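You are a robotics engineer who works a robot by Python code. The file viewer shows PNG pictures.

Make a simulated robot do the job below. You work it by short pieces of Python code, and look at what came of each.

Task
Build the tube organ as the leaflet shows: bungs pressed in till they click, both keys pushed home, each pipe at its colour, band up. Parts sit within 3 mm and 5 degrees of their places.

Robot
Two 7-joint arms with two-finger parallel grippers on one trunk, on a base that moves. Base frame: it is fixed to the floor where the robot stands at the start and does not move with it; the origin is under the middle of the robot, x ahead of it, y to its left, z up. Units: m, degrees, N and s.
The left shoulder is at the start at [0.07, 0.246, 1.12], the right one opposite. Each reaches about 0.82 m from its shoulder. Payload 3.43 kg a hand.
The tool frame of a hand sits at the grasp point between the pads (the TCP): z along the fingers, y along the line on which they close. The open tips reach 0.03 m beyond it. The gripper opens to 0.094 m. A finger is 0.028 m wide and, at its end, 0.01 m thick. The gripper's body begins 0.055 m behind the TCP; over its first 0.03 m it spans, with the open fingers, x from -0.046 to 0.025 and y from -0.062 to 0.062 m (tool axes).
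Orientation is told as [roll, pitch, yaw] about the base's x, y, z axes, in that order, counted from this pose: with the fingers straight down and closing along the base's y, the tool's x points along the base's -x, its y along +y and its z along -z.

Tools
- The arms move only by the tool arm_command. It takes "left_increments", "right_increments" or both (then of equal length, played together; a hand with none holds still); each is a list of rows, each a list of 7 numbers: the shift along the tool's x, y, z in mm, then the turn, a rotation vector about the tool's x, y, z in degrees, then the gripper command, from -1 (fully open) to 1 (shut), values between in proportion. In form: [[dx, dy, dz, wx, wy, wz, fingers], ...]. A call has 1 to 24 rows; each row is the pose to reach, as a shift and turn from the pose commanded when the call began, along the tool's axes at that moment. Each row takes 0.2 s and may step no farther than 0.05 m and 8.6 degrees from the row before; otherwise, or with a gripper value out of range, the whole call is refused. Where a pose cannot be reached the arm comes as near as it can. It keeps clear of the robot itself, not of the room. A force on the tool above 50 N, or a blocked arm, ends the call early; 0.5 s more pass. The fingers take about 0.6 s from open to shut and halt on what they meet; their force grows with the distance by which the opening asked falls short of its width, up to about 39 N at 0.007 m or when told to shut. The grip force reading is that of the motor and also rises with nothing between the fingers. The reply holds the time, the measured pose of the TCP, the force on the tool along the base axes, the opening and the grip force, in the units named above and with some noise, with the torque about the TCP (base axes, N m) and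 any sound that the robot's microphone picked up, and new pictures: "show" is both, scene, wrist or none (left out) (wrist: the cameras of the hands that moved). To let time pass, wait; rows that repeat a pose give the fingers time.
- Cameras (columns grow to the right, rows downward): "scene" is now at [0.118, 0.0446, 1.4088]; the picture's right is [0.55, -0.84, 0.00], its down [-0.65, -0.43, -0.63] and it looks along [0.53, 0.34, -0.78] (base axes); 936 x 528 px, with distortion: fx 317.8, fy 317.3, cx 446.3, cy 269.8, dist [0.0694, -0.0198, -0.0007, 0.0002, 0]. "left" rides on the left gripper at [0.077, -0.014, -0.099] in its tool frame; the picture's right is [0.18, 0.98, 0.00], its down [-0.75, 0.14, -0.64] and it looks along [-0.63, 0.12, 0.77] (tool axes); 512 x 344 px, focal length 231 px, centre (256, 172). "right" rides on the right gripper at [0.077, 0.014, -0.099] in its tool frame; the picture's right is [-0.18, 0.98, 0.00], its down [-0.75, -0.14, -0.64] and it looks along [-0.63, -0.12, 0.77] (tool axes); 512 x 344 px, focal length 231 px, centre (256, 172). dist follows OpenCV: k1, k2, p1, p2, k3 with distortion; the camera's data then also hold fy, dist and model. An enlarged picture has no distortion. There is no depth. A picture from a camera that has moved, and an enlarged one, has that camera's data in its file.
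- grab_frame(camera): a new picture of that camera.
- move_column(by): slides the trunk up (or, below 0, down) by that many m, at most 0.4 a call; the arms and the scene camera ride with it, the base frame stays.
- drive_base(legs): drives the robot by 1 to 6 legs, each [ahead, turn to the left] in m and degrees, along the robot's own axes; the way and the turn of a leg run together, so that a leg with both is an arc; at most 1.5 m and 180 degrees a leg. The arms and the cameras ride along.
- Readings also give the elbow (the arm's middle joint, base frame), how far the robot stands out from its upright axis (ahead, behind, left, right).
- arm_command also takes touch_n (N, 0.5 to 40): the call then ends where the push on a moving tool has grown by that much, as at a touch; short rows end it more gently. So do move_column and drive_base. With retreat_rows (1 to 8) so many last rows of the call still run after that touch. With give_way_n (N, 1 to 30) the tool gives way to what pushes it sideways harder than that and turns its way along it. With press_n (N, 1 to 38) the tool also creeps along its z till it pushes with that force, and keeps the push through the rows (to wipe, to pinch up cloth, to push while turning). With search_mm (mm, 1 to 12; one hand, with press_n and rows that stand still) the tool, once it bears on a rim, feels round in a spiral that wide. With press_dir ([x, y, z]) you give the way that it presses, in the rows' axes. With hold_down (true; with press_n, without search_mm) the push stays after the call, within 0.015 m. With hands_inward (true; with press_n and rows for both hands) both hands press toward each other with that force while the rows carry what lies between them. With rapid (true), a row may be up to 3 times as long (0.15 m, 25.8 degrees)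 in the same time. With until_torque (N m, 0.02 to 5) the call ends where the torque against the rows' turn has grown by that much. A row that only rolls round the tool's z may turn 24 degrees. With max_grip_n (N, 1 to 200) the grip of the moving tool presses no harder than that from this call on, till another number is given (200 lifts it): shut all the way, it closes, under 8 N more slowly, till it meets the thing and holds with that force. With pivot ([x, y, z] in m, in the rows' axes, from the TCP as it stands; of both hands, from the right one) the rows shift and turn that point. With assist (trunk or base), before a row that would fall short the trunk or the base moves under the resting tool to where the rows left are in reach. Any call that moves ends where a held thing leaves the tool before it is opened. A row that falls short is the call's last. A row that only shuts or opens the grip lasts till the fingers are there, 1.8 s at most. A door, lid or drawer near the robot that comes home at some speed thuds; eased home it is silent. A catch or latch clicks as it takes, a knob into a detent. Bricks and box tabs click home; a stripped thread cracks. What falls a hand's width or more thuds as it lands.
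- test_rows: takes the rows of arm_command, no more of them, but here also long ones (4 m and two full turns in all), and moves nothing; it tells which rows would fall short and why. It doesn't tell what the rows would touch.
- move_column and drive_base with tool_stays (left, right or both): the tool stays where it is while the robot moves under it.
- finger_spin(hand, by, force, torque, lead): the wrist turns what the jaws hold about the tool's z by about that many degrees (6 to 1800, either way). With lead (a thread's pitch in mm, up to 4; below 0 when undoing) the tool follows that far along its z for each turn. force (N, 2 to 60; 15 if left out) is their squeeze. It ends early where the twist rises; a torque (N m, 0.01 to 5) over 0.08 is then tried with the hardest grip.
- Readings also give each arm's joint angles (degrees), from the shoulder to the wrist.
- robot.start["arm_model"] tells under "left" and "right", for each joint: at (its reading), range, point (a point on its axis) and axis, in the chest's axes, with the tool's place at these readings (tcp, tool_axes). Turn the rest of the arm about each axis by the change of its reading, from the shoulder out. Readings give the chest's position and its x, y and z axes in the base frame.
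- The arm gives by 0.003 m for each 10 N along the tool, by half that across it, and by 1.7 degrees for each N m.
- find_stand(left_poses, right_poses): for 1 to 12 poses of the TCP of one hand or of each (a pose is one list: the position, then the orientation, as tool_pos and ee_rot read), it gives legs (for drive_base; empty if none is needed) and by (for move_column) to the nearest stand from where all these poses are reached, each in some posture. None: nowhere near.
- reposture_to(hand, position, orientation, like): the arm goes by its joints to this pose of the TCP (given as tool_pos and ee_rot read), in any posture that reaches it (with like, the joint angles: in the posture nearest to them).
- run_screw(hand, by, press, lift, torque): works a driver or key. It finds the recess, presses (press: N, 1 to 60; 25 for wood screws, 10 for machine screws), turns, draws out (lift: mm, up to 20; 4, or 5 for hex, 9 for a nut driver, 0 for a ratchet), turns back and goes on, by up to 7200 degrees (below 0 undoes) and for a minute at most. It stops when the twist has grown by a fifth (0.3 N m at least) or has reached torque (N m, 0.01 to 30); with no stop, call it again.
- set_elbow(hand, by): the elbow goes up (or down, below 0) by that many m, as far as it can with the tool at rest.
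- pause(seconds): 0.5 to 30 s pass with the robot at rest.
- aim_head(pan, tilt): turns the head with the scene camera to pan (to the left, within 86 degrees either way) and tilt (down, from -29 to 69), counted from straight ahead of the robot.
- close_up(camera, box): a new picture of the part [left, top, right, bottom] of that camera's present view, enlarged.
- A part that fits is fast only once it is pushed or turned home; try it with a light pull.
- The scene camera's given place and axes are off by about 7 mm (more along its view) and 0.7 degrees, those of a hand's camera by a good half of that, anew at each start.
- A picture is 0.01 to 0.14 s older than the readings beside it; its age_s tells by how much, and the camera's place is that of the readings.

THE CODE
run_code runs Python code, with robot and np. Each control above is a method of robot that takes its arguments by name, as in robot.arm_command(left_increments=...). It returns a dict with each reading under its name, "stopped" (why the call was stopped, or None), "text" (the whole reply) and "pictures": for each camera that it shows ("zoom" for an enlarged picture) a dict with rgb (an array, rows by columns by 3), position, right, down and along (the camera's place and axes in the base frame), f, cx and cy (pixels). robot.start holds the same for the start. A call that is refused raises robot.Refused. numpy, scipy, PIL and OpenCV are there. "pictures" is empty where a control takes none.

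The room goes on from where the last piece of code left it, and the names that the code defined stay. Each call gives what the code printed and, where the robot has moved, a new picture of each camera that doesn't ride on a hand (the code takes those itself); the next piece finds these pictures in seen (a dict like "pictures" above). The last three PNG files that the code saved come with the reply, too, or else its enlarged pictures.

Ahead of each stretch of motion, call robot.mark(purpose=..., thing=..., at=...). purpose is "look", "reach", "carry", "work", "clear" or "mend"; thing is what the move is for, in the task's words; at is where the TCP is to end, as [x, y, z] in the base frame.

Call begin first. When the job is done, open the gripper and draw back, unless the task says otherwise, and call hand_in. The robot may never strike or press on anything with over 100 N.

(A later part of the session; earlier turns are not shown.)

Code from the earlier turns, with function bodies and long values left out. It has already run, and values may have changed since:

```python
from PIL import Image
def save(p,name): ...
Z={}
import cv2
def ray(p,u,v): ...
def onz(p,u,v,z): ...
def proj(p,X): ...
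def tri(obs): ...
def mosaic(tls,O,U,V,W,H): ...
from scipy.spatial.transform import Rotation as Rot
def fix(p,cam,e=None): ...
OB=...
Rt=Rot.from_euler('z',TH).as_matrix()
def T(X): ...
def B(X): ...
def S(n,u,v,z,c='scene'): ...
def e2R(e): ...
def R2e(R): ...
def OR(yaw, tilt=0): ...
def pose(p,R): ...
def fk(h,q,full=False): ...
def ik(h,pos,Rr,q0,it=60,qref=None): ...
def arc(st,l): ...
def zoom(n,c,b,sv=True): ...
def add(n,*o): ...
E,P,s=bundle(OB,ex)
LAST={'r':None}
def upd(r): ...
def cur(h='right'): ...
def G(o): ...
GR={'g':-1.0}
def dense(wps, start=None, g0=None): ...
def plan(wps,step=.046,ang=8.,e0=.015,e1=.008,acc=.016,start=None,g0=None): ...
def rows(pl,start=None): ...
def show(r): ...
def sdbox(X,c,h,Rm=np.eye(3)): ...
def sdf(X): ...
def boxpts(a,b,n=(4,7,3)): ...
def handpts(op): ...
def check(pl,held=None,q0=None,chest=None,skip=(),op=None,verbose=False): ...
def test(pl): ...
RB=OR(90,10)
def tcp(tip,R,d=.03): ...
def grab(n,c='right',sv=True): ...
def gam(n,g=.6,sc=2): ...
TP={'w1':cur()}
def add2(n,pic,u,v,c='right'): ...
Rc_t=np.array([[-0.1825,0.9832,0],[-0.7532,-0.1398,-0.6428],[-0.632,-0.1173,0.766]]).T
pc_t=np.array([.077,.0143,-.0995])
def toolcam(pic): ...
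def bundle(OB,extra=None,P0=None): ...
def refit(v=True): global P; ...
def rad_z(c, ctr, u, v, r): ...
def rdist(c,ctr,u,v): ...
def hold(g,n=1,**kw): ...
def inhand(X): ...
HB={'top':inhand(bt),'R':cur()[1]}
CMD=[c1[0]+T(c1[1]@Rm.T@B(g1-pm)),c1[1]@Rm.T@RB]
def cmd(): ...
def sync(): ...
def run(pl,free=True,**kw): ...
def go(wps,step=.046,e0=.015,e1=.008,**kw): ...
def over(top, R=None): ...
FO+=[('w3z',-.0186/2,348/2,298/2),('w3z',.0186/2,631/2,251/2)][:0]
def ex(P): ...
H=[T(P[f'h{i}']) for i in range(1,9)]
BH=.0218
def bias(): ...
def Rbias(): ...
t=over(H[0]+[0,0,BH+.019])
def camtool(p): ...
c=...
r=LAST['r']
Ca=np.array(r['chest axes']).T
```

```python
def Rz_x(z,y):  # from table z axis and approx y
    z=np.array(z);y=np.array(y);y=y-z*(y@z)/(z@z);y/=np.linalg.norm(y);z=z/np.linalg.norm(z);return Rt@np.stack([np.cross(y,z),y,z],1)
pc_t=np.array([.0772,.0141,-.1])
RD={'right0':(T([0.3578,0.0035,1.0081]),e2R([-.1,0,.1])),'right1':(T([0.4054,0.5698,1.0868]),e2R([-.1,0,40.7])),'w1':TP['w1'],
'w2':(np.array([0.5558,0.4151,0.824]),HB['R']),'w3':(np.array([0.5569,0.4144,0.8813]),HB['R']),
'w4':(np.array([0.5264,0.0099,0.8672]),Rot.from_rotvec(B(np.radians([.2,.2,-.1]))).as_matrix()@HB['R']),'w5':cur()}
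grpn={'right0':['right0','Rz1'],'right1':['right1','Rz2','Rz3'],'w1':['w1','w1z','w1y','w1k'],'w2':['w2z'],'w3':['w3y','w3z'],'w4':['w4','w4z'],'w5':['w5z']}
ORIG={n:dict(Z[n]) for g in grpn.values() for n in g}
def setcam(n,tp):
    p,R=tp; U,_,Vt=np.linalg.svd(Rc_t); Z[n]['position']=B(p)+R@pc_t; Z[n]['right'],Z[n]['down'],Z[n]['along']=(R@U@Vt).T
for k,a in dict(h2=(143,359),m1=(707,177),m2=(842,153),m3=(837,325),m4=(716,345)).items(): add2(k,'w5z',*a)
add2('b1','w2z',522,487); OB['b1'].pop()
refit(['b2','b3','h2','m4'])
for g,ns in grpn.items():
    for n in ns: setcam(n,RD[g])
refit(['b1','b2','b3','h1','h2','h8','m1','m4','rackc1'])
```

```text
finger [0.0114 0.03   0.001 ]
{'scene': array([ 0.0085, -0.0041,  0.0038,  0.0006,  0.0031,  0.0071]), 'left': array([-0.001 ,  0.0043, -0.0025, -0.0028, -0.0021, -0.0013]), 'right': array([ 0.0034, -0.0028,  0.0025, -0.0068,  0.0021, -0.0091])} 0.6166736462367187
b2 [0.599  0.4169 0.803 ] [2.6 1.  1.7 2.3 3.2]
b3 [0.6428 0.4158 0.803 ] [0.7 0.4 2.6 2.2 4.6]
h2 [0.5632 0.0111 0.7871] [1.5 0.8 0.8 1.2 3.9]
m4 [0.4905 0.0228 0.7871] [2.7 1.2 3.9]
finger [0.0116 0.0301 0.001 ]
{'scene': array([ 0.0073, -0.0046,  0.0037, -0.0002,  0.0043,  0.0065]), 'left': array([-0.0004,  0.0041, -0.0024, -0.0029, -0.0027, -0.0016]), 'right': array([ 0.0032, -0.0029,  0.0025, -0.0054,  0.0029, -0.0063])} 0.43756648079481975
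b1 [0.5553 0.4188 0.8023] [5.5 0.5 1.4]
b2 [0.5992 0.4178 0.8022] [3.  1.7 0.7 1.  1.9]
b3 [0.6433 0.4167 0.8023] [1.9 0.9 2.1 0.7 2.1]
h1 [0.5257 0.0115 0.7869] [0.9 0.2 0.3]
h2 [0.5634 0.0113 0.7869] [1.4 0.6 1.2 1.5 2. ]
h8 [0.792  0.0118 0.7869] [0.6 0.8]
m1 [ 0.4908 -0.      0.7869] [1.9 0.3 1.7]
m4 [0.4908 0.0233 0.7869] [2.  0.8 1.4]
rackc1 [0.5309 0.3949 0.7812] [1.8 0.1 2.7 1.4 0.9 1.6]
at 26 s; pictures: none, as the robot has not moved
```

```python
def grab(n,c='right',sv=True):
    p=robot.grab_frame(camera=c)['pictures'][c]; Z[n]=p
    if c=='right': setcam(n,cur())
    if sv: Image.fromarray(p['rgb']).resize((1024,688),Image.LANCZOS).save(n+'.png')
    return p
def zoom(n,c,b,sv=True):
    p=robot.close_up(camera=c,box=b)['pictures']['zoom']; Z[n]=p
    if c=='right': setcam(n,cur())
    if sv: save(p,n+'.png')
    return p
def W(n,u,v,z,k=2): return T(onz(fix(Z[n],'right'),u/k,v/k,z))
ZB=P['h1'][2]; H=[T(P[f'h{i}']) for i in range(1,9)]
print('h1 here',W('w5z',433,311,ZB),W('w5z',143,359,ZB)-[.038,0,0],H[0])
bt=W('w2z',522,487,P['b1'][2]); print(bt); HB['top']=HB['R'].T@B(bt-RD['w2'][0]); BH=P['b1'][2]-P['rackc1'][2]; print(HB['top'],BH)
def down(): return [float(x) for x in cur()[1].T@[0,0,-1]]
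tgt=W('w5z',433,311,ZB)
def tip(): return cur()[0]+T(cur()[1]@HB['top'])
d=tgt+[0,0,BH+.017]-tip(); print(d)
r=go([(CMD[0]+d,None,None)],e1=.004); print(tip()-tgt)
```

```text
h1 here [0.525  0.0112 0.7869] [0.5248 0.0111 0.7869] [0.5257 0.0115 0.7869]
[0.5558 0.4202 0.8023]
[-0.0012  0.0001  0.0223] 0.021026578235300852
[ 0.0024 -0.0048 -0.0007]
t 26.3 T [0.5263 0.0066 0.8459] z [ 0.0092  0.1753 -0.9845] F [-0.1 -0.6 -0.8] op 0.0186 gf 39.0 q [84.2, 138.5, 42.9, 132.8, -101.7, -53.4, -47.1] cz 1.2556 ["right joints allow a turn about the tool's z of: [220.0, -130.0]"]
   err mm [0.7 0.5 1.2] deg [ 0.2 -0.1 -0.2]
[0.0015 0.0005 0.0373]
at 26 s; pictures: scene
```

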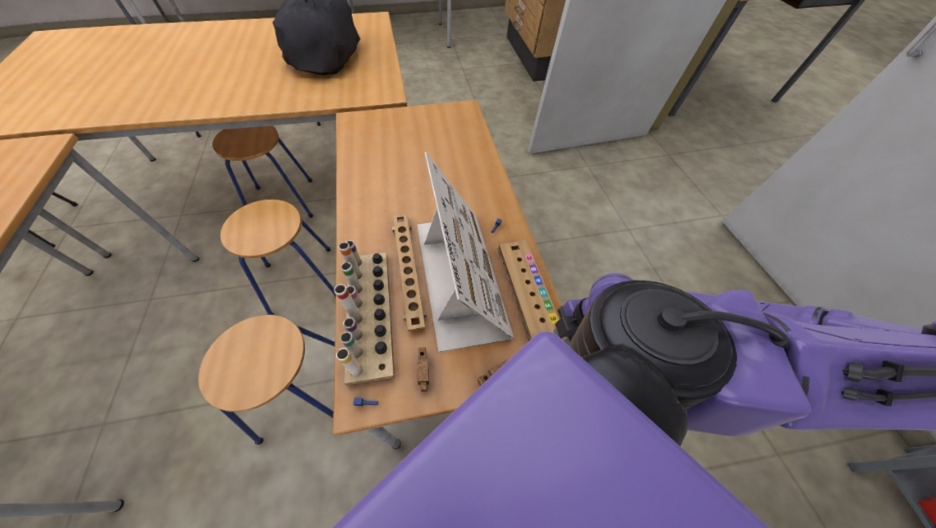

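```python
def press(n=30,search=4,g=None,**kw):
    g=GR['g'] if g is None else g
    a=dict(press_n=n,press_dir=down()); 
    if search: a['search_mm']=search
    a.update(kw)
    r=upd(robot.arm_command(right_increments=[[0,0,0,0,0,0,g]]*a.pop('nrows',2),**a)); show(r); print('  stopped:',r['stopped']); sync(); return r
robot.mark(purpose='work',thing='press bung 1 in till it clicks',at=list(B(over(H[0]+[0,0,BH]))))
r=press(30,4); print(tip()-tgt); print(r['text'])
grab('w7',sv=False); zoom('w7z','right',[170,50,350,170],False); gam('w7z')
```

```text
t 31.8 T [0.5255 0.0071 0.8287] z [-0.001   0.1754 -0.9845] F [-3.2  3.2  4.1] op 0.0186 gf 39.1 q [86.0, 135.4, 39.6, 130.0, -103.3, -51.6, -46.1] cz 1.2552 ["right joints allow a turn about the tool's z of: [220.0, -190.0]", 'the right tool went since the first touch: [0.0007, 0.0002, -0.006]', 'heard: snap', 'stopped in row 2 (right hand): it sank and bears again, or is held from two sides; the commanded pose is now the measured one']
  stopped: stopped in row 2 (right hand): it sank and bears again, or is held from two sides; the commanded pose is now the measured one
[0.0004 0.001  0.0201]
time_s: 31.8
left_tool_pos: [0.0934, 0.9195, 1.1755]
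left_ee_rot: [0.0, 0.0, 40.7]
left_force: [-1.6, 0.2, 0.2]
left_mean force: [0.02, 0.02, 0.01]
left_wrist_torque: [-0.01, 0.01, -0.03]
left_opening: 0.0939
left_gripper_force: 0.2
left_joint angles: [165.2, -4.4, -44.5, 117.7, 34.1, -65.2, -34.7]
left_elbow: [0.0991, 0.6298, 1.5305]
right_tool_pos: [0.5157, 0.1014, 0.8287]
right_ee_rot: [0.1, -10.1, 100.1]
right_force: [-3.7, 2.6, 4.1]
right_mean force: [-0.02, -0.55, 7.85]
right_wrist_torque: [0.06, 0.19, 0.05]
right_opening: 0.0186
right_gripper_force: 39.1
right_joint angles: [86.0, 135.4, 39.6, 130.0, -103.3, -51.6, -46.1]
right_elbow: [0.3444, -0.0972, 1.2464]
right joints allow a turn about the tool's z of: [220.0, -190.0]
the right tool went since the first touch: [0.0007, 0.0002, -0.006]
trunk travel left (down, up): [-0.836, 0.004]
robot x, y, heading: [0.1381, 0.3328, 40.9]
stands out: [0.408, 0.272, 0.534, 0.537]
chest position: [0.1357, 0.3339, 1.2552]
chest axes: [[0.7584, 0.6518, 0.0002], [-0.6518, 0.7584, -0.0002], [-0.0003, 0.0, 1.0]]
head pan, tilt: [-39.9, 57.0]
heard: snap
stopped in row 2 (right hand): it sank and bears again, or is held from two sides; the commanded pose is now the measured one
at 32 s; pictures: scene, w7z.png
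```

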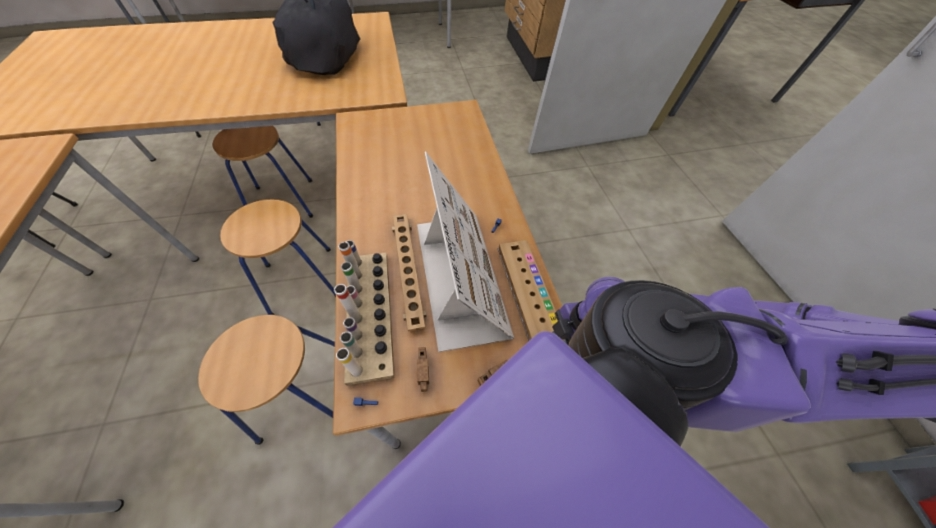

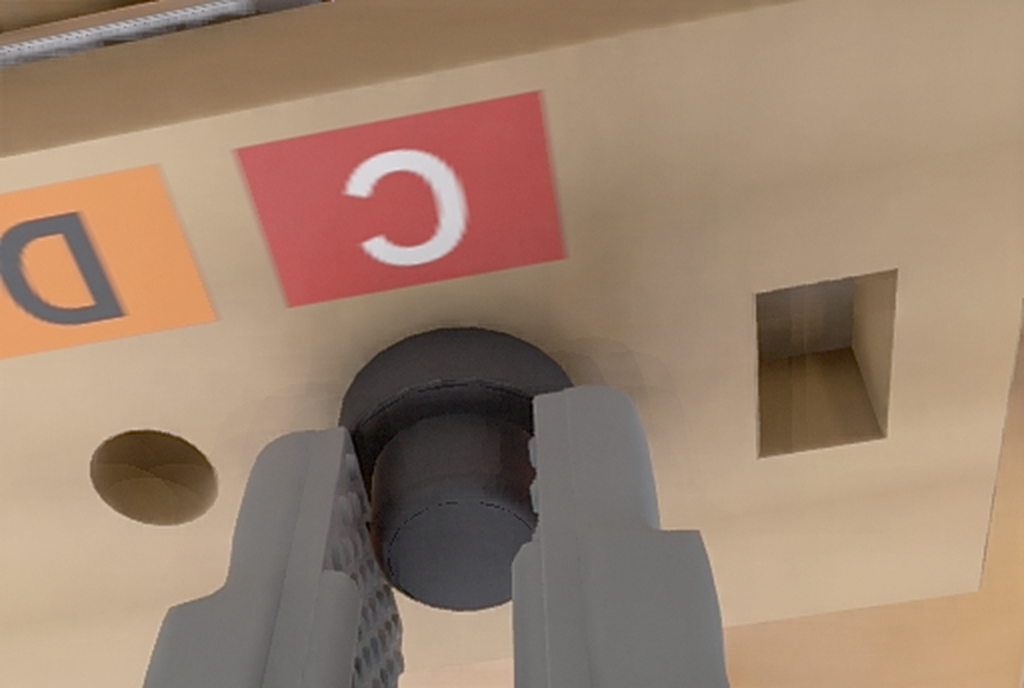

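```python
def pull(d=.002):
    p0=cur()[0]; t=cmd(); r=run([(t[0]+[0,0,d],t[1],GR['g'])]*3); print('  pull: rose',round((cur()[0]-p0)[2]*1000,1),'mm, mean F',r.get('right_mean force')); return r
add2('h2','w7z',154,477);add2('m1','w7z',755,294);add2('m2','w7z',898,269);add2('m3','w7z',887,437);add2('m4','w7z',758,459)
print('seated top',W('w7z',463,555,ZB+BH),W('w7z',154,477,ZB))
SEAT1=cur()
robot.mark(purpose='work',thing='light pull on bung 1',at=list(B(cur()[0]+[0,0,.002])))
r=pull(.002)
```

```text
seated top [0.5252 0.0116 0.8079] [0.5626 0.0112 0.7869]
t 32.4 T [0.5255 0.0072 0.8287] z [-0.001   0.1737 -0.9848] F [-3.3  0.4 -3.6] op 0.0186 gf 38.9 q [85.2, 134.2, 39.6, 129.8, -103.9, -50.6, -45.3] cz 1.2563 ["right joints allow a turn about the tool's z of: [220.0, -190.0]"]
   err mm [ 0.   0.1 -2. ] deg [-0.1  0.  -0. ]
  pull: rose 0.0 mm, mean F [-4.12, 1.65, -2.71]
at 32 s; pictures: scene
```

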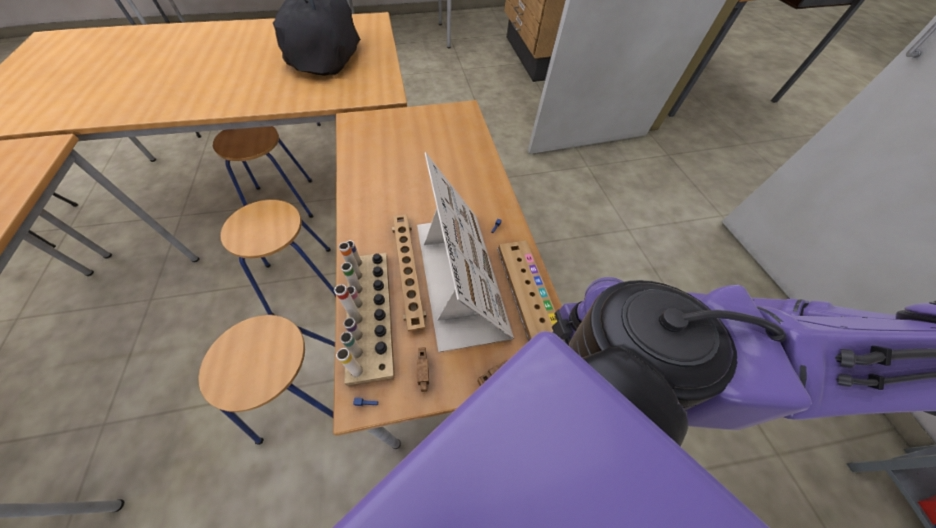

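```python
refit(['b1','b2','b8','h1','h2','h8','rackc1'])
ZB=P['h1'][2]; ZR=P['rackc1'][2]; H=[T(P[f'h{i}']) for i in range(1,9)]
bb=np.array([T(P[f'b{i}']) for i in range(1,9)]); A=np.c_[np.ones(8),np.arange(8)]; BU=A@np.linalg.lstsq(A,bb,rcond=None)[0]; print(BU)
OPN=G(.029)
def arch(pa,pb,zc=1.155):  # way points from the board side (pa) to the rack side (pb)
    uc=max(.68,(pa[0]+pb[0])/2)
    return [[max(.65,(pa[0]+uc)/2) if pa[0]<.68 else (pa[0]+uc)/2,.03,.94],[uc,.25,zc],[(pb[0]+uc)/2,pb[1]-.012,1.06]]
def to_bung(i,dry=False):
    g=tcp([BU[i][0],BU[i][1],ZR+.0118],RB); p0=cmd()[0]
    w=[(p0+[0,0,.04],RB,None,.02)]+[(x,RB,None,.08) for x in arch(p0,g)]+[(g+[0,0,.07],RB,None,.04),(g,RB,None)]
    pl=plan(w,start=cmd(),e0=.012,e1=.004,g0=OPN); pl=[(p0,cmd()[1],OPN)]*2+pl
    if dry: check(pl); print(test(pl)); return
    robot.mark(purpose='reach',thing=f'bung {i+1}',at=list(B(g)))
    r=run(pl); print('  off',cur()[0]-g); return r
to_bung(1,True)
```

```text
finger [0.0116 0.03   0.001 ]
{'scene': array([ 0.0072, -0.0044,  0.0037,  0.    ,  0.0044,  0.0065]), 'left': array([-0.0003,  0.0041, -0.0024, -0.0028, -0.0027, -0.0016]), 'right': array([ 0.0031, -0.0028,  0.0026, -0.0051,  0.0033, -0.0061])} 0.4423701033370513
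b1 [0.5553 0.4189 0.8022] [5.6 0.6 1.5]
b2 [0.5992 0.4179 0.8022] [3.  1.7 0.7 1.1 1.9]
b8 [0.8623 0.4105 0.8022] [0.8 0.4]
h1 [0.5257 0.0115 0.7868] [1.  0.2 0.3]
h2 [0.5631 0.0114 0.7868] [1.5 0.9 1.1 2.5 1.  1.7]
h8 [0.792  0.0118 0.7868] [0.6 0.8]
rackc1 [0.5309 0.395  0.7811] [1.8 0.1 2.7 1.4 0.9 1.6]
[[0.5554 0.4191 0.8022]
 [0.5993 0.4178 0.8022]
 [0.6431 0.4166 0.8022]
 [0.6869 0.4153 0.8022]
 [0.7308 0.414  0.8022]
 [0.7746 0.4128 0.8022]
 [0.8184 0.4115 0.8022]
 [0.8623 0.4103 0.8022]]
23 rows; close: {'table': (0.029, 22), 'red': (0.023, 20), 'yellow': (0.014, 22), 'teal': (0.014, 22), 'purple': (0.028, 22), 'arm-leaf': (-0.035, 22)} d 0.288 0.417 ikerr 0.0 qend [  55.   44.   87.  108. -105.  -74.   32.] maxdq 10.0
every row is in reach
at 32 s; pictures: scene
```

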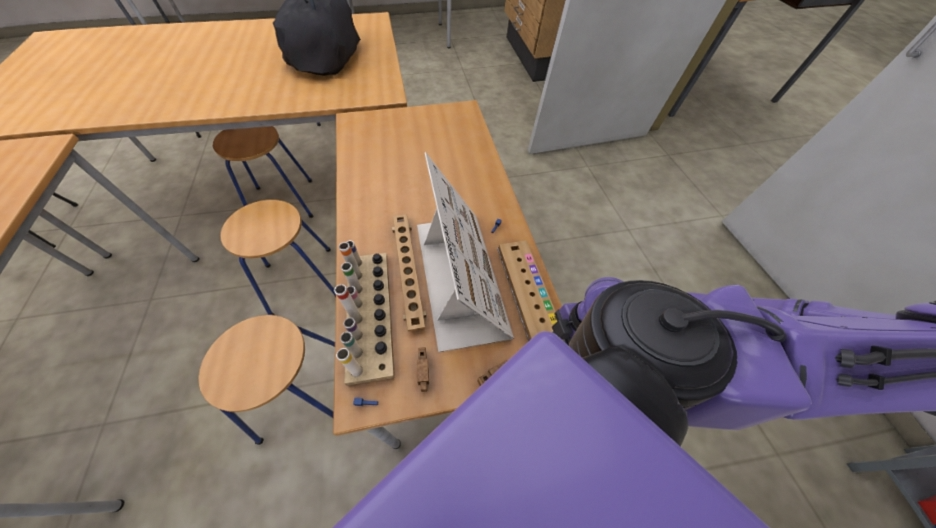

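```python
i=1; g=tcp([BU[i][0],BU[i][1],ZR+.0118],RB); p0=cmd()[0]
A_=arch(p0,g)
w=[(p0+[0,0,.04],RB,None,.02),(A_[0],RB,None,.08),(A_[1],RB,None,.08),(A_[2],RB,None,.08),(g+[0.012,-.005,.17],RB,None)]
pl=[(p0,cmd()[1],OPN)]*2+plan(w,start=cmd(),e0=.012,e1=.02,g0=OPN); check(pl)
robot.mark(purpose='clear',thing='bung 1',at=list(B(p0+[0,0,.04])))
r=run(pl[:4]+pl[4:4]) if False else None
robot.mark(purpose='reach',thing='bung 2',at=list(B(g)))
r=run(pl); print(T(r['right_elbow']))
check(plan([(g,RB,None)],start=cmd()),verbose=True)
```

```text
19 rows; close: {} d 0.288 0.349 ikerr 0.0 qend [ 72.  52.  94. 124. -78. -94.  40.] maxdq 9.0
t 37.4 T [0.6135 0.4071 0.9918] z [ 0.0019  0.1702 -0.9854] F [-0.4  1.4  0.2] op 0.0285 gf 0.0 q [73.1, 52.1, 93.1, 123.3, -79.0, -92.6, 39.7] cz 1.2602 ["right joints allow a turn about the tool's z of: [130.0, -210.0]"]
   err mm [ 2.2 -0.5 -0.7] deg [-0.2 -0.1 -0.1]
[0.6516 0.0434 1.2028]
0 [0.6099 0.4082 0.9728] [ 71.  52.  92. 123. -82. -90.  39.] 0.353
1 [0.6076 0.4091 0.9406] [ 67.  50.  91. 121. -88. -87.  38.] 0.363
2 [0.6047 0.4103 0.9   ] [ 63.  48.  89. 117. -95. -82.  36.] 0.379
3 [0.6021 0.4114 0.862 ] [  59.   46.   87.  113. -100.  -78.   34.] 0.397
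4 [0.6002 0.4122 0.8359] [  57.   45.   86.  109. -104.  -75.   32.] 0.411
5 [0.5993 0.4126 0.8225] [  55.   44.   86.  107. -105.  -73.   32.] 0.418
6 rows; close: {'table': (0.029, 5), 'red': (0.022, 3), 'yellow': (0.014, 5), 'teal': (0.014, 5), 'purple': (0.028, 5), 'arm-leaf': (-0.033, 5)} d 0.353 0.418 ikerr 0.0 qend [  55.   44.   86.  107. -105.  -73.   32.] maxdq 7.0
at 37 s; pictures: scene
```

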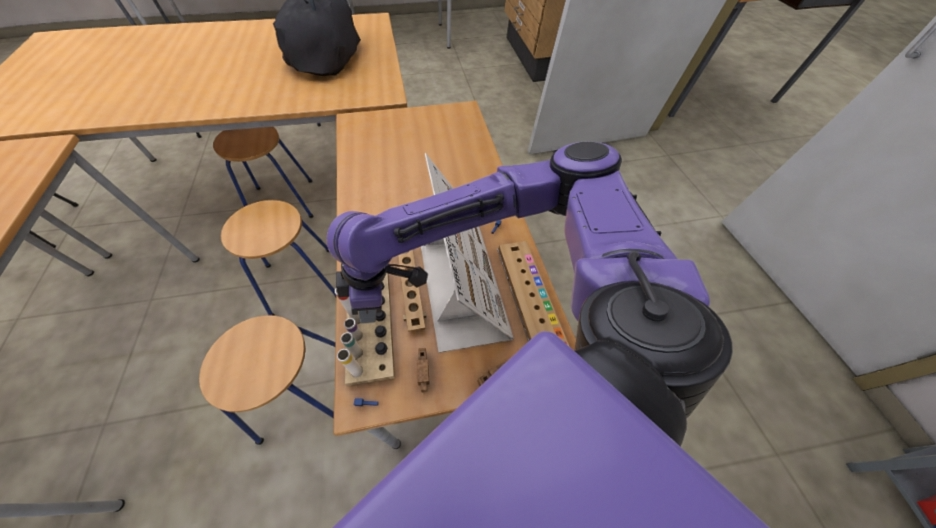

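```python
def chestTF(r=None,dz=0):
    r=r or LAST['r']; return np.array(r['chest position'])+[0,0,dz],np.array(r['chest axes']).T
def armW(q,dz=0):
    Cp,Ca=chestTF(dz=dz); return T(fk('right',q,True)[2]@Ca.T+Cp)
def swivel(q):
    Wp=armW(q); a=Wp[5]-Wp[1]; a/=np.linalg.norm(a); e=Wp[3]-Wp[1]; e-=a*(e@a); up=np.array([0,0,1.])-a*a[2]; up/=np.linalg.norm(up)
    return np.degrees(np.arctan2(e@np.cross(a,up),e@up))   # >0: elbow to the right
def selfmotion(q,sw,p,R,dz=0):
    Cp,Ca=chestTF(dz=dz); q=np.array(q,float)
    for it in range(400):
        d=sw-swivel(q)
        if abs(d)<1: break
        pp,Rc,pts,axs=fk('right',q,True); J=np.vstack([np.cross(axs,pp-pts).T,axs.T*.2]); n=np.linalg.svd(J)[2][-1]
        s=np.sign(swivel(q+n*.1)-swivel(q))*np.sign(d); q,_=ik('right',Ca.T@(B(p)-Cp),Ca.T@R,q+s*n*2)
    return q
def armclear(q,dz=0):
    Wp=armW(q,dz); return sdf(np.vstack([np.linspace(Wp[3],Wp[5],12),np.linspace(Wp[1],Wp[3],6)]))['leaf'].min()-.06
def follow(pl,q,dz=0):
    Cp,Ca=chestTF(dz=dz); out=[]
    for p,R,g in pl: q,e=ik('right',Ca.T@(B(p)-Cp),Ca.T@R,q); out.append(q)
    return np.array(out)
def trip(pa,pb):
    return plan([(pa+[0,0,.04],RB,None,.02)]+[(x,RB,None,.08) for x in (arch(pa,pb) if pa[1]<.2 else arch(pb,pa)[::-1])]+[(pb+[0,0,.06],RB,None,.04),(pb,RB,None)],start=(pa,RB),g0=0)
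q0=LAST['r']['right_joint angles']; print('now',swivel(q0))
GB=[tcp([b[0],b[1],ZR+.0118],RB) for b in BU]; GH=[tcp([h[0],h[1],ZB+.0118],RB) for h in H]
for sw in (60,45,30,15):
    q=selfmotion(q0,sw,*cur()); print('--',sw,q.round(),armW(q)[3])
    q=follow(plan([(GB[1],RB,None)],start=cur()),q)[-1]
    for i in range(1,8):
        a=follow(trip(GB[i],GH[i]),q); print(i,'rack',round(swivel(q)),round(armclear(q),3),q.round(),'board',round(swivel(a[-1])),a[-1].round(),'maxq1',a[:,0].max().round())
        if i<7: q=follow(trip(GH[i],GB[i+1]),a[-1])[-1]
```

```text
now 95.87887434358191
-- 60 [118.  40.  47. 123. -73. -57.  31.] [0.6537 0.0897 1.3515]
1 rack 59 0.02 [  93.   28.   42.  107. -101.  -42.   41.] board 89 [ 107.  146.   36.  125. -100.  -73.  -49.] maxq1 155.0
2 rack 81 -0.012 [ 73.  42.  68. 101. -97. -60.  25.] board 90 [111. 139.  36. 120. -96. -74. -47.] maxq1 111.0
3 rack 79 -0.012 [ 74.  41.  69.  94. -91. -58.  16.] board 88 [114. 131.  35. 115. -92. -72. -46.] maxq1 114.0
4 rack 78 -0.011 [ 74.  40.  71.  86. -84. -58.   6.] board 79 [112. 118.  34. 108. -86. -65. -46.] maxq1 112.0
5 rack 76 -0.01 [ 74.  38.  72.  76. -77. -59.  -4.] board 69 [106. 106.  36. 101. -78. -57. -49.] maxq1 111.0
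6 rack 75 -0.008 [ 73.  34.  73.  63. -69. -60. -15.] board 61 [ 98.  95.  41.  93. -68. -52. -55.] maxq1 111.0
7 rack 74 -0.003 [ 72.  27.  74.  47. -60. -63. -26.] board 57 [ 91.  87.  46.  84. -58. -51. -61.] maxq1 112.0
-- 45 [129.  29.  35. 123. -66. -43.  25.] [0.6328 0.1265 1.4042]
1 rack 40 0.04 [ 103.   15.   29.  107. -101.  -27.   46.] board 89 [ 107.  146.   36.  125. -100.  -73.  -49.] maxq1 170.0
2 rack 81 -0.012 [ 73.  42.  68. 101. -97. -60.  25.] board 90 [111. 139.  36. 120. -96. -74. -47.] maxq1 111.0
3 rack 79 -0.012 [ 74.  41.  69.  94. -91. -58.  16.] board 88 [114. 131.  35. 115. -92. -72. -46.] maxq1 114.0
4 rack 78 -0.011 [ 74.  40.  71.  86. -84. -58.   6.] board 79 [112. 118.  34. 108. -86. -65. -46.] maxq1 112.0
5 rack 76 -0.01 [ 74.  38.  72.  76. -77. -59.  -4.] board 69 [106. 106.  36. 101. -78. -57. -49.] maxq1 111.0
6 rack 75 -0.008 [ 73.  34.  73.  63. -69. -60. -15.] board 61 [ 98.  95.  41.  93. -68. -52. -55.] maxq1 111.0
7 rack 74 -0.003 [ 72.  27.  74.  47. -60. -63. -26.] board 57 [ 91.  87.  46.  84. -58. -51. -61.] maxq1 112.0
-- 30 [136.  17.  26. 123. -54. -29.  13.] [0.6004 0.1703 1.445 ]
1 rack -1 0.063 [113. -18.   7. 107. -69.   9.  24.] board 10 [ 158.   65.  -58.  125.   -3.    5. -136.] maxq1 170.0
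2 rack 5 0.059 [ 111.   -9.    7.  101.   56.   -5. -102.] board 10 [ 149.   63.  -48.  120.   24.    0. -155.] maxq1 170.0
3 rack -5 0.059 [ 109.  -13.   -0.   94.   62.  -16. -100.] board 7 [ 139.   58.  -38.  115.   32.   -6. -153.] maxq1 169.0
4 rack -12 0.058 [106. -14.  -7.  86.  62. -25. -94.] board 2 [ 130.   53.  -32.  108.   39.  -13. -151.] maxq1 164.0
5 rack -17 0.056 [101. -13. -12.  76.  60. -33. -87.] board -3 [ 123.   48.  -28.  101.   45.  -21. -146.] maxq1 158.0
6 rack -20 0.051 [ 96. -10. -17.  63.  58. -41. -80.] board -7 [ 117.   43.  -26.   93.   48.  -28. -140.] maxq1 152.0
7 rack -22 0.044 [ 89.  -6. -20.  47.  56. -51. -71.] board -11 [ 111.   40.  -24.   84.   50.  -36. -133.] maxq1 146.0
-- 15 [142.   4.  19. 123. -25. -19. -15.] [0.5597 0.2169 1.4704]
1 rack 7 0.061 [112. -12.  11. 107. -31.   4. -16.] board 10 [ 158.   65.  -59.  125.   -2.    5. -137.] maxq1 170.0
2 rack 5 0.059 [ 111.   -9.    7.  101.   56.   -5. -102.] board 10 [ 149.   63.  -48.  120.   24.    0. -155.] maxq1 170.0
3 rack -5 0.059 [ 109.  -13.   -0.   94.   62.  -16. -100.] board 7 [ 139.   58.  -38.  115.   32.   -6. -153.] maxq1 169.0
4 rack -12 0.058 [106. -14.  -7.  86.  62. -25. -94.] board 2 [ 130.   53.  -32.  108.   39.  -13. -151.] maxq1 164.0
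5 rack -17 0.056 [101. -13. -12.  76.  60. -33. -87.] board -3 [ 123.   48.  -28.  101.   44.  -21. -146.] maxq1 158.0
6 rack -20 0.051 [ 96. -10. -17.  63.  58. -41. -80.] board -7 [ 117.   43.  -26.   93.   48.  -28. -140.] maxq1 152.0
7 rack -22 0.044 [ 89.  -6. -20.  47.  56. -51. -71.] board -11 [ 111.   40.  -24.   84.   50.  -36. -133.] maxq1 146.0
at 37 s; pictures: none, as the robot has not moved
```

```python
def arch(pa,pb,zc=1.145,U=.77):  # pa board side, pb rack side
    uc=max(U,(pa[0]+pb[0])/2)
    return [[uc-(uc-pa[0])*.35,.025,.92],[uc,.25,zc],[uc-(uc-pb[0])*.5,pb[1]-.012,1.05]]
for U in(.74,.79):
  arch.__defaults__=(1.145,U)
  for sw in (45,35):
    q=selfmotion(q0,sw,*cur()); print('--',U,sw,q.round(),armW(q)[3])
    q=follow(plan([(GB[1],RB,None)],start=cur()),q)[-1]
    for i in range(1,8):
        a=follow(trip(GB[i],GH[i]),q); print(i,'rack',round(swivel(q)),round(armclear(q),3),q.round(),'board',round(swivel(a[-1])),a[-1].round(),'maxq1',a[:,0].max().round(),len(a))
        if i<7: q=follow(trip(GH[i],GB[i+1]),a[-1])[-1]
```

```text
-- 0.74 45 [129.  29.  35. 123. -66. -43.  25.] [0.6328 0.1265 1.4042]
1 rack 40 0.04 [ 103.   15.   29.  107. -101.  -27.   46.] board 4 [149.  62. -52. 125. -43.   7. -94.] maxq1 170.0 21
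2 rack 10 0.056 [110.  -4.  10. 101.  -6.  -3. -45.] board 10 [149.  62. -48. 120. -41.   0. -90.] maxq1 170.0 20
3 rack 12 0.051 [108.   1.  10.  94.  -8. -10. -45.] board 16 [149.  64. -43. 115. -42.  -7. -84.] maxq1 170.0 20
4 rack 14 0.046 [105.   5.  11.  86.  -9. -18. -45.] board 22 [149.  66. -38. 108. -43. -15. -79.] maxq1 170.0 19
5 rack 17 0.041 [101.   9.  13.  76.  -9. -26. -46.] board 28 [147.  70. -31. 101. -43. -24. -75.] maxq1 169.0 19
6 rack 20 0.034 [ 96.  12.  17.  63.  -8. -35. -47.] board 35 [140.  74. -19.  93. -44. -32. -72.] maxq1 163.0 19
7 rack 24 0.027 [ 88.  13.  22.  47.  -6. -47. -48.] board 39 [124.  75.   0.  84. -41. -39. -72.] maxq1 157.0 19
-- 0.74 35 [134.  21.  28. 123. -59. -33.  18.] [0.6122 0.1553 1.433 ]
1 rack 24 0.053 [ 108.    2.   19.  107. -106.  -13.   56.] board 12 [ 163.   66.  -62.  125. -157.   -6.   22.] maxq1 166.0 21
2 rack 2 0.06 [ 111.  -11.    6.  101. -114.    7.   64.] board 10 [ 149.   63.  -48.  120. -154.   -0.   23.] maxq1 159.0 20
3 rack -9 0.06 [ 109.  -16.   -3.   94. -120.   19.   67.] board 7 [ 139.   58.  -38.  115. -151.    6.   23.] maxq1 157.0 20
4 rack -16 0.059 [ 105.  -17.  -10.   86. -125.   28.   69.] board 3 [ 130.   53.  -32.  108. -148.   13.   23.] maxq1 156.0 19
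5 rack -21 0.057 [ 101.  -16.  -16.   76. -131.   36.   72.] board -2 [ 123.   48.  -28.  101. -146.   21.   24.] maxq1 155.0 19
6 rack -25 0.053 [  95.  -13.  -21.   63. -137.   44.   76.] board -8 [ 117.   43.  -26.   93. -146.   29.   25.] maxq1 148.0 19
7 rack -28 0.045 [  88.   -8.  -26.   47. -144.   53.   80.] board -13 [ 110.   40.  -25.   84. -147.   36.   28.] maxq1 142.0 19
-- 0.79 45 [129.  29.  35. 123. -66. -43.  25.] [0.6328 0.1265 1.4042]
1 rack 40 0.04 [ 103.   15.   29.  107. -101.  -27.   46.] board 90 [ 107.  146.   36.  125. -100.  -73.  -49.] maxq1 170.0 22
2 rack 69 0.004 [ 84.  37.  54. 101. -95. -50.  27.] board 93 [113. 141.  36. 120. -96. -76. -47.] maxq1 124.0 21
3 rack 64 0.007 [ 86.  36.  52.  94. -86. -47.  15.] board 95 [119. 136.  34. 115. -93. -78. -46.] maxq1 127.0 21
4 rack 61 0.008 [ 87.  34.  51.  86. -76. -46.   3.] board 95 [125. 130.  32. 108. -89. -79. -46.] maxq1 131.0 20
5 rack 59 0.008 [ 86.  32.  52.  76. -66. -47.  -9.] board 94 [131. 123.  27. 101. -86. -78. -46.] maxq1 134.0 19
6 rack 58 0.007 [ 83.  29.  53.  63. -56. -50. -20.] board 90 [139. 116.  19.  93. -81. -75. -48.] maxq1 139.0 19
7 rack 56 0.008 [ 80.  24.  54.  47. -43. -55. -32.] board 48 [122.  82.   9.  84. -51. -45. -66.] maxq1 136.0 19
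-- 0.79 35 [134.  21.  28. 123. -59. -33.  18.] [0.6122 0.1553 1.433 ]
1 rack 24 0.053 [ 108.    2.   19.  107. -106.  -13.   56.] board 12 [ 163.   66.  -63.  125. -156.   -6.   20.] maxq1 166.0 22
2 rack 1 0.06 [ 111.  -11.    6.  101. -113.    8.   63.] board 10 [ 149.   63.  -48.  120. -152.   -0.   20.] maxq1 156.0 21
3 rack -10 0.06 [ 109.  -16.   -3.   94. -118.   20.   66.] board 7 [ 139.   58.  -38.  115. -148.    6.   21.] maxq1 150.0 21
4 rack -17 0.059 [ 105.  -17.  -11.   86. -124.   29.   68.] board 2 [ 130.   52.  -32.  108. -146.   14.   21.] maxq1 149.0 20
5 rack -22 0.057 [ 101.  -16.  -17.   76. -130.   36.   72.] board -3 [ 122.   47.  -28.  101. -144.   21.   22.] maxq1 148.0 19
6 rack -26 0.053 [  95.  -13.  -22.   63. -136.   44.   75.] board -9 [ 116.   42.  -26.   93. -144.   29.   24.] maxq1 147.0 19
7 rack -29 0.045 [  87.   -9.  -27.   47. -143.   53.   79.] board -14 [ 110.   39.  -25.   84. -145.   37.   26.] maxq1 141.0 19
at 37 s; pictures: none, as the robot has not moved
```

```python
arch.__defaults__=(1.145,.78)
r=upd(robot.set_elbow(hand='right',by=0.235)); show(r); print(T(r['right_elbow']),swivel(r['right_joint angles']),cur()[0]-CMD[0])
g=GB[1]; pl=plan([(g+[0,0,.07],RB,None,.04),(g+[0,0,.025],RB,None)],start=cmd()); check(pl)
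```

```text
t 39.6 T [0.6136 0.4058 0.9909] z [ 0.0019  0.1719 -0.9851] F [ 0.  -0.9 -0.1] op 0.0285 gf 0.1 q [135.2, 20.8, 27.9, 123.5, -57.7, -32.8, 16.2] cz 1.2576 
[0.6055 0.1548 1.4334] 34.54289784896089 [ 0.0023 -0.0018 -0.0016]
5 rows; close: {'red': (0.023, 3), 'yellow': (0.016, 4), 'teal': (0.032, 4), 'purple': (0.032, 3)} d 0.353 0.402 ikerr 0.0002 qend [119. -18.   8. 111. -79.   9.  35.] maxdq 14.0
at 40 s; pictures: scene
```

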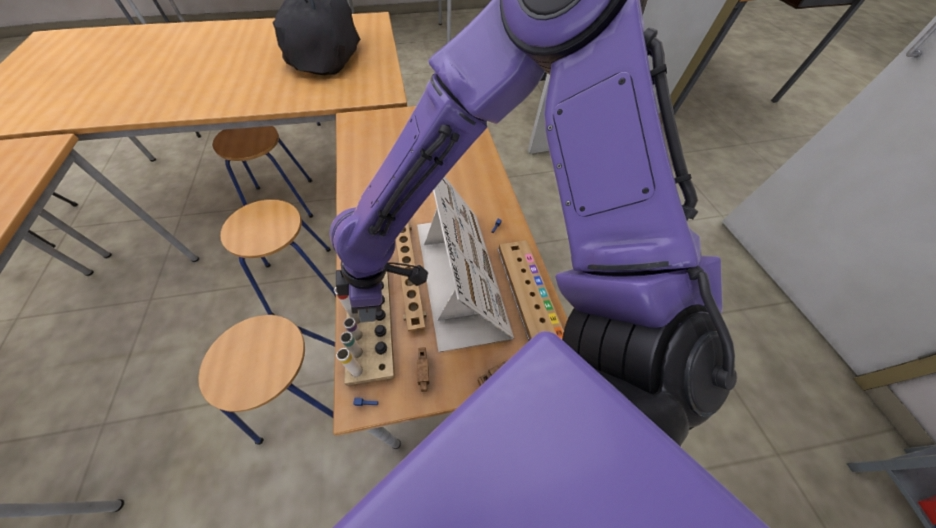

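```python
sync()
pl=plan([(g+[0,0,.07],RB,None,.04),(g,RB,None)],start=cmd(),e1=.004); check(pl)
r=run(pl); print(cur()[0]-g, swivel(r['right_joint angles']))
def apex(n):
    im=Z[n]['rgb'].astype(float).mean(2); im=cv2.GaussianBlur(im,(0,0),1)
    return im
zoom('g2','right',[190,90,310,170],False); gam('g2')
```

```text
6 rows; close: {'table': (0.029, 5), 'red': (0.023, 3), 'yellow': (0.014, 5), 'teal': (0.014, 5), 'purple': (0.028, 5)} d 0.353 0.417 ikerr 0.0001 qend [114. -22.   5. 108. -74.  13.  31.] maxdq 18.0
t 41.4 T [0.5962 0.4136 0.8222] z [ 0.0001  0.1702 -0.9854] F [0.  0.1 0. ] op 0.0285 gf 0.1 q [114.1, -18.0, 7.5, 108.1, -68.7, 8.3, 24.1] cz 1.2565 ["right joints allow a turn about the tool's z of: [360.0, -10.0]"]
   err mm [-3.1  1.1 -0.3] deg [-0.2 -0.1  0.5]
[-0.0031  0.0011 -0.0003] -0.44429489310923653
at 41 s; pictures: scene, g2.png
```

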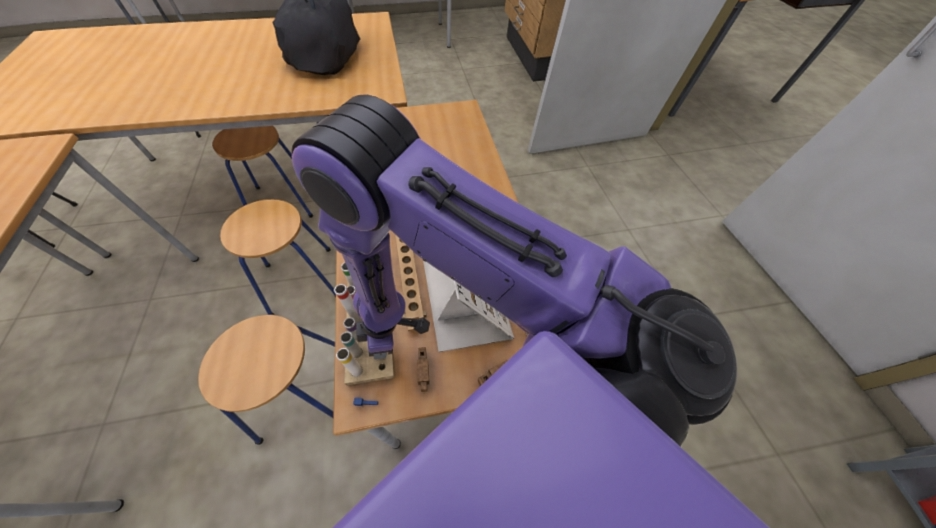

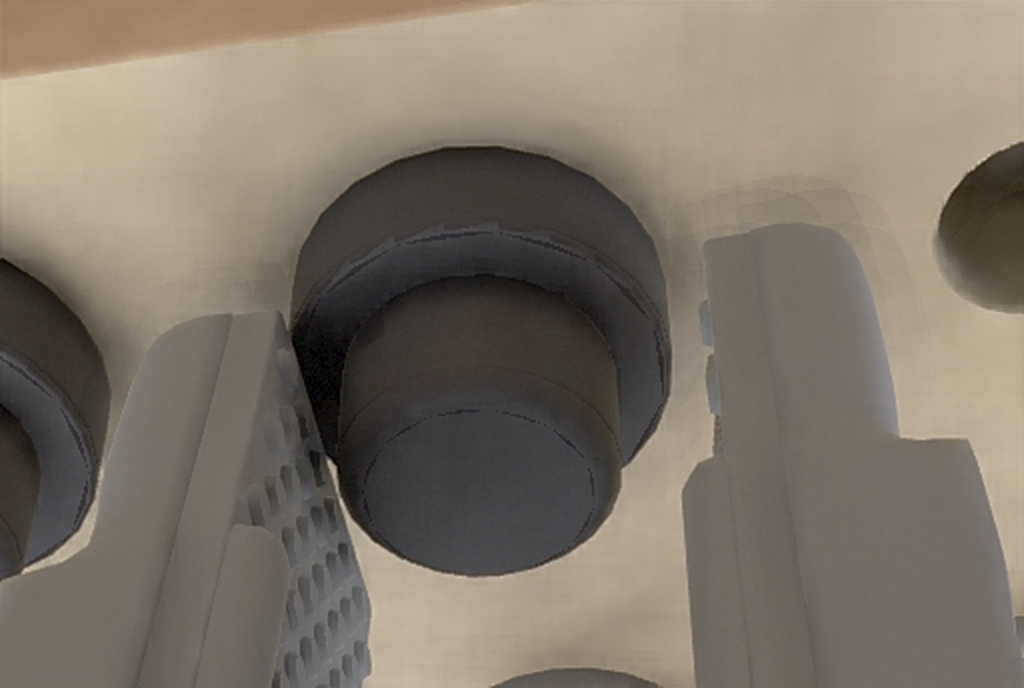

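```python
bt=W('g2',479,492,ZR+BH); print(bt,BU[1])
du=bt[0]-tcp(cur()[0],cur()[1],-.022)[0]; print(du)
CMD[0]=CMD[0]+[-.0023,.0018,.0016]
t=CMD[0]+[du*.85,0,0]
r=run([(t,CMD[1],OPN),(t,CMD[1],1.0),(t,CMD[1],1.0),(t,CMD[1],1.0)])
zoom('g2b','right',[190,90,310,170],False); gam('g2b')
def find_top(n,ref='w2z',refpt=(522,487)):
    # follow the flange's front edge and the stub's far edge against the first bung's picture
    def edges(n):
        im=cv2.GaussianBlur(Z[n]['rgb'].astype(float).mean(2),(0,0),1.0); out=[]
        for x in range(235,286,5):
            col=im[30:110,x]; gq=np.diff(col); out.append((x,30.5+np.argmin(gq)))
        return np.array(out)
    a,b=edges(n),edges(ref); return a[:,1].mean()-b[:,1].mean()
print(find_top('g2b'),find_top('w3z'))
```

```text
[0.5989 0.4169 0.8021] [0.5993 0.4178 0.8022]
0.0027132642013038
t 42.5 T [0.5987 0.4143 0.8223] z [ 0.0001  0.1702 -0.9854] F [-1.1  0.7  1. ] op 0.0189 gf 38.8 q [113.8, -16.8, 7.8, 107.8, -69.4, 7.5, 24.2] cz 1.2565 ["right joints allow a turn about the tool's z of: [360.0, -20.0]"]
   err mm [-0.5 -0.1 -1.8] deg [-0.2 -0.1  0.5]
-2.3636363636363598 -0.18181818181818699
at 43 s; pictures: scene, g2b.png
```

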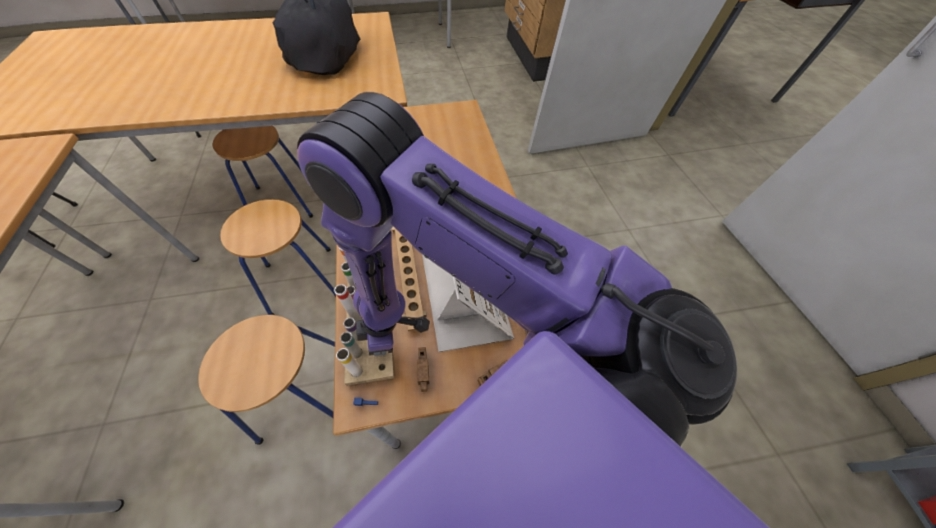

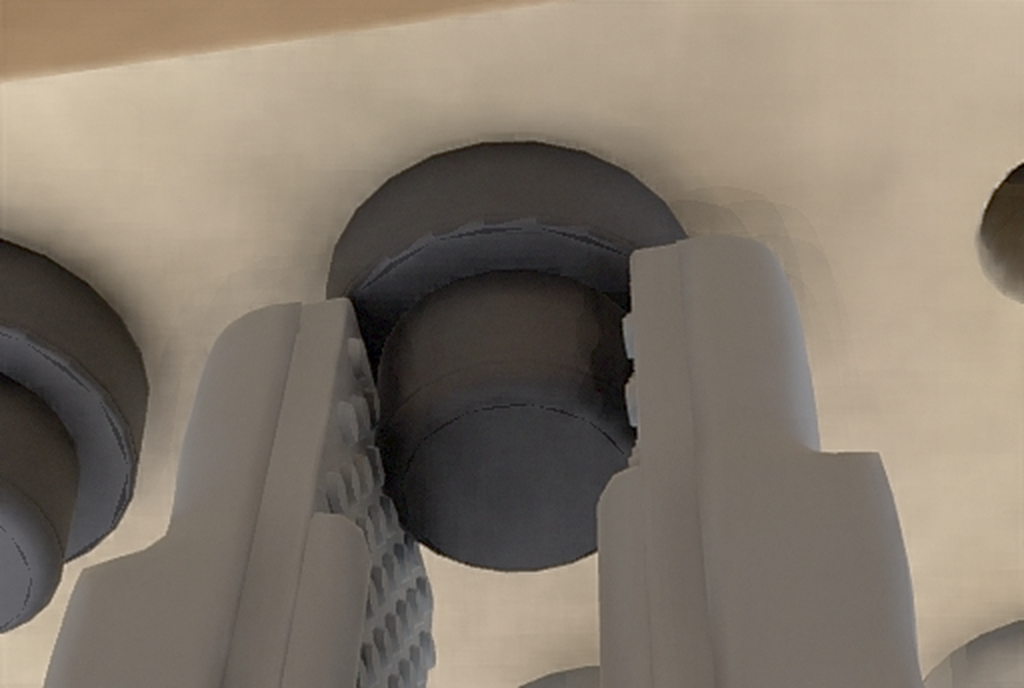

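```python
def set_held(n):
    dy=find_top(n); bt=W(n,519,487+2*dy*0.7,ZR+BH); HB['top']=inhand(bt); HB['R']=cur()[1]; print('  held',bt,HB['top'],dy)
set_held('g2b')
HT=[np.array([.5252+.038*i,.0113,ZB]) for i in range(8)]
def carry(i,dry=False):
    Rc=cmd()[1]; t=over(HT[i]+[0,0,BH+.02]); p0=cmd()[0]
    w=[(p0+[0,0,.045],Rc,None,.02)]+[(x,Rc,None,.08) for x in arch(t,p0)[::-1]]+[(t+[0,0,.03],Rc,None,.025),(t,Rc,None)]
    pl=plan(w,start=cmd(),e0=.008,e1=.006); check(pl,held=np.array([[0,0,.055]]),op=.02); tx=test(pl); print(tx)
    if dry or 'every row' not in tx: return
    robot.mark(purpose='carry',thing=f'bung {i+1} to its hole',at=list(B(t)))
    r=run(pl); print('  off',tip()-HT[i],'sw',swivel(r['right_joint angles']))
    zoom(f'hv{i}','right',[170,50,350,170],False); gam(f'hv{i}')
    if i<7: print('  next hole px',proj(fix(Z[f'hv{i}'],'right'),B(HT[i+1]))*2)
    print('  hole px',proj(fix(Z[f'hv{i}'],'right'),B(HT[i]))*2)
    return r
r=carry(1)
```

```text
held [0.5985 0.4174 0.8021] [0.0003 0.0002 0.0204] -2.3636363636363598
22 rows; close: {'leaf': (0.028, 10), 'table': (0.024, 0), 'red': (0.02, 1), 'yellow': (0.012, 0), 'teal': (0.024, 0), 'purple': (0.032, 1)} d 0.313 0.408 ikerr 0.0212 qend [154.  58. -56. 129. -51.   6. -84.] maxdq 20.0
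every row is in reach
t 47.8 T [0.5645 0.0095 0.8484] z [ 0.0001  0.1719 -0.9851] F [ 0.1  0.7 -1.1] op 0.0189 gf 39.1 q [98.8, 140.8, 41.5, 128.9, -96.6, -68.7, -46.4] cz 1.257 ["right joints allow a turn about the tool's z of: [220.0, -130.0]"]
   err mm [1.1 1.3 0.4] deg [-0.1 -0.1  0.5]
  off [0.0011 0.0013 0.0414] sw 82.08890116852282
  next hole px [171.4974 359.3474]
  hole px [462.0052 312.7586]
at 48 s; pictures: scene, hv1.png
```

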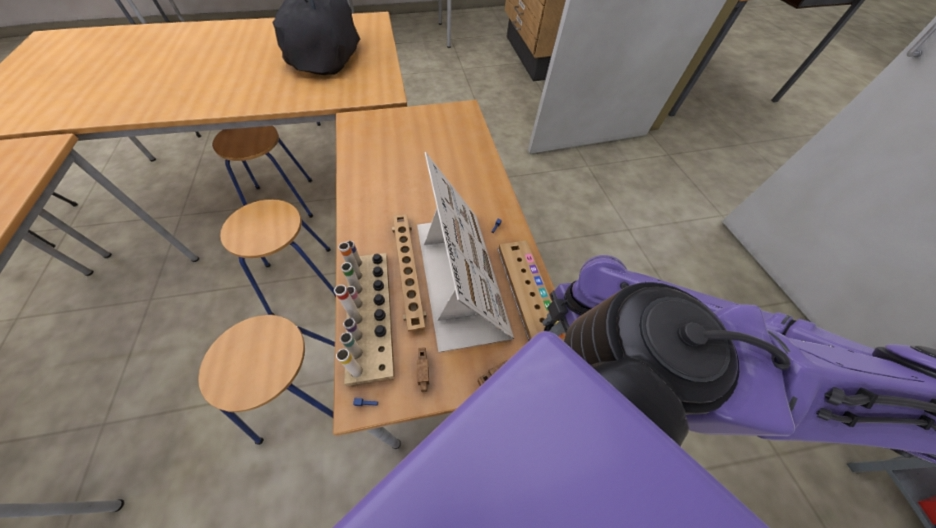

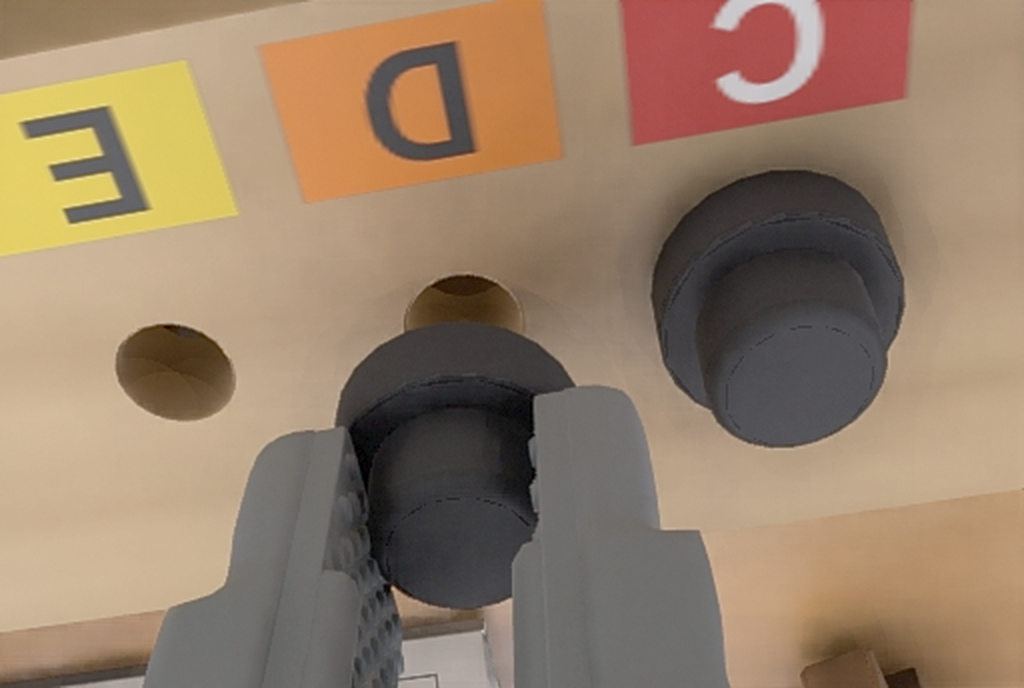

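```python
def seat(i):
    robot.mark(purpose='work',thing=f'press bung {i+1} in till it clicks',at=list(B(over(HT[i]+[0,0,BH]))))
    r=press(30,4); o=tip()-HT[i]; print('  seated at',o)
    if 'snap' in r['text'] or 'click' in r['text']:
        robot.mark(purpose='work',thing=f'light pull on bung {i+1}',at=list(B(cur()[0]+[0,0,.002])))
        r=pull(.002)
    return r
r=seat(1)
zoom('st1','right',[170,50,350,170],False); gam('st1')
```

```text
t 52.9 T [0.5641 0.0093 0.8292] z [-0.0063  0.1753 -0.9845] F [-3.1  3.5  2.2] op 0.0185 gf 38.9 q [100.3, 138.6, 37.8, 125.6, -98.2, -65.4, -47.1] cz 1.2552 ["right joints allow a turn about the tool's z of: [220.0, -130.0]", 'the right tool went since the first touch: [0.0002, -0.0002, -0.0062]', 'heard: snap', 'stopped in row 2 (right hand): it sank and bears again, or is held from two sides; the commanded pose is now the measured one']
  stopped: stopped in row 2 (right hand): it sank and bears again, or is held from two sides; the commanded pose is now the measured one
  seated at [0.0005 0.0013 0.0222]
t 53.5 T [0.5643 0.0094 0.8292] z [-0.0063  0.1753 -0.9845] F [-3.4  2.1  0.5] op 0.0185 gf 39.1 q [99.2, 137.4, 37.9, 125.5, -98.4, -63.9, -46.9] cz 1.2571 ["right joints allow a turn about the tool's z of: [220.0, -130.0]"]
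   err mm [ 0.2  0.1 -2. ] deg [0. 0. 0.]
  pull: rose 0.0 mm, mean F [-4.44, 2.37, 0.01]
at 54 s; pictures: scene, st1.png
```

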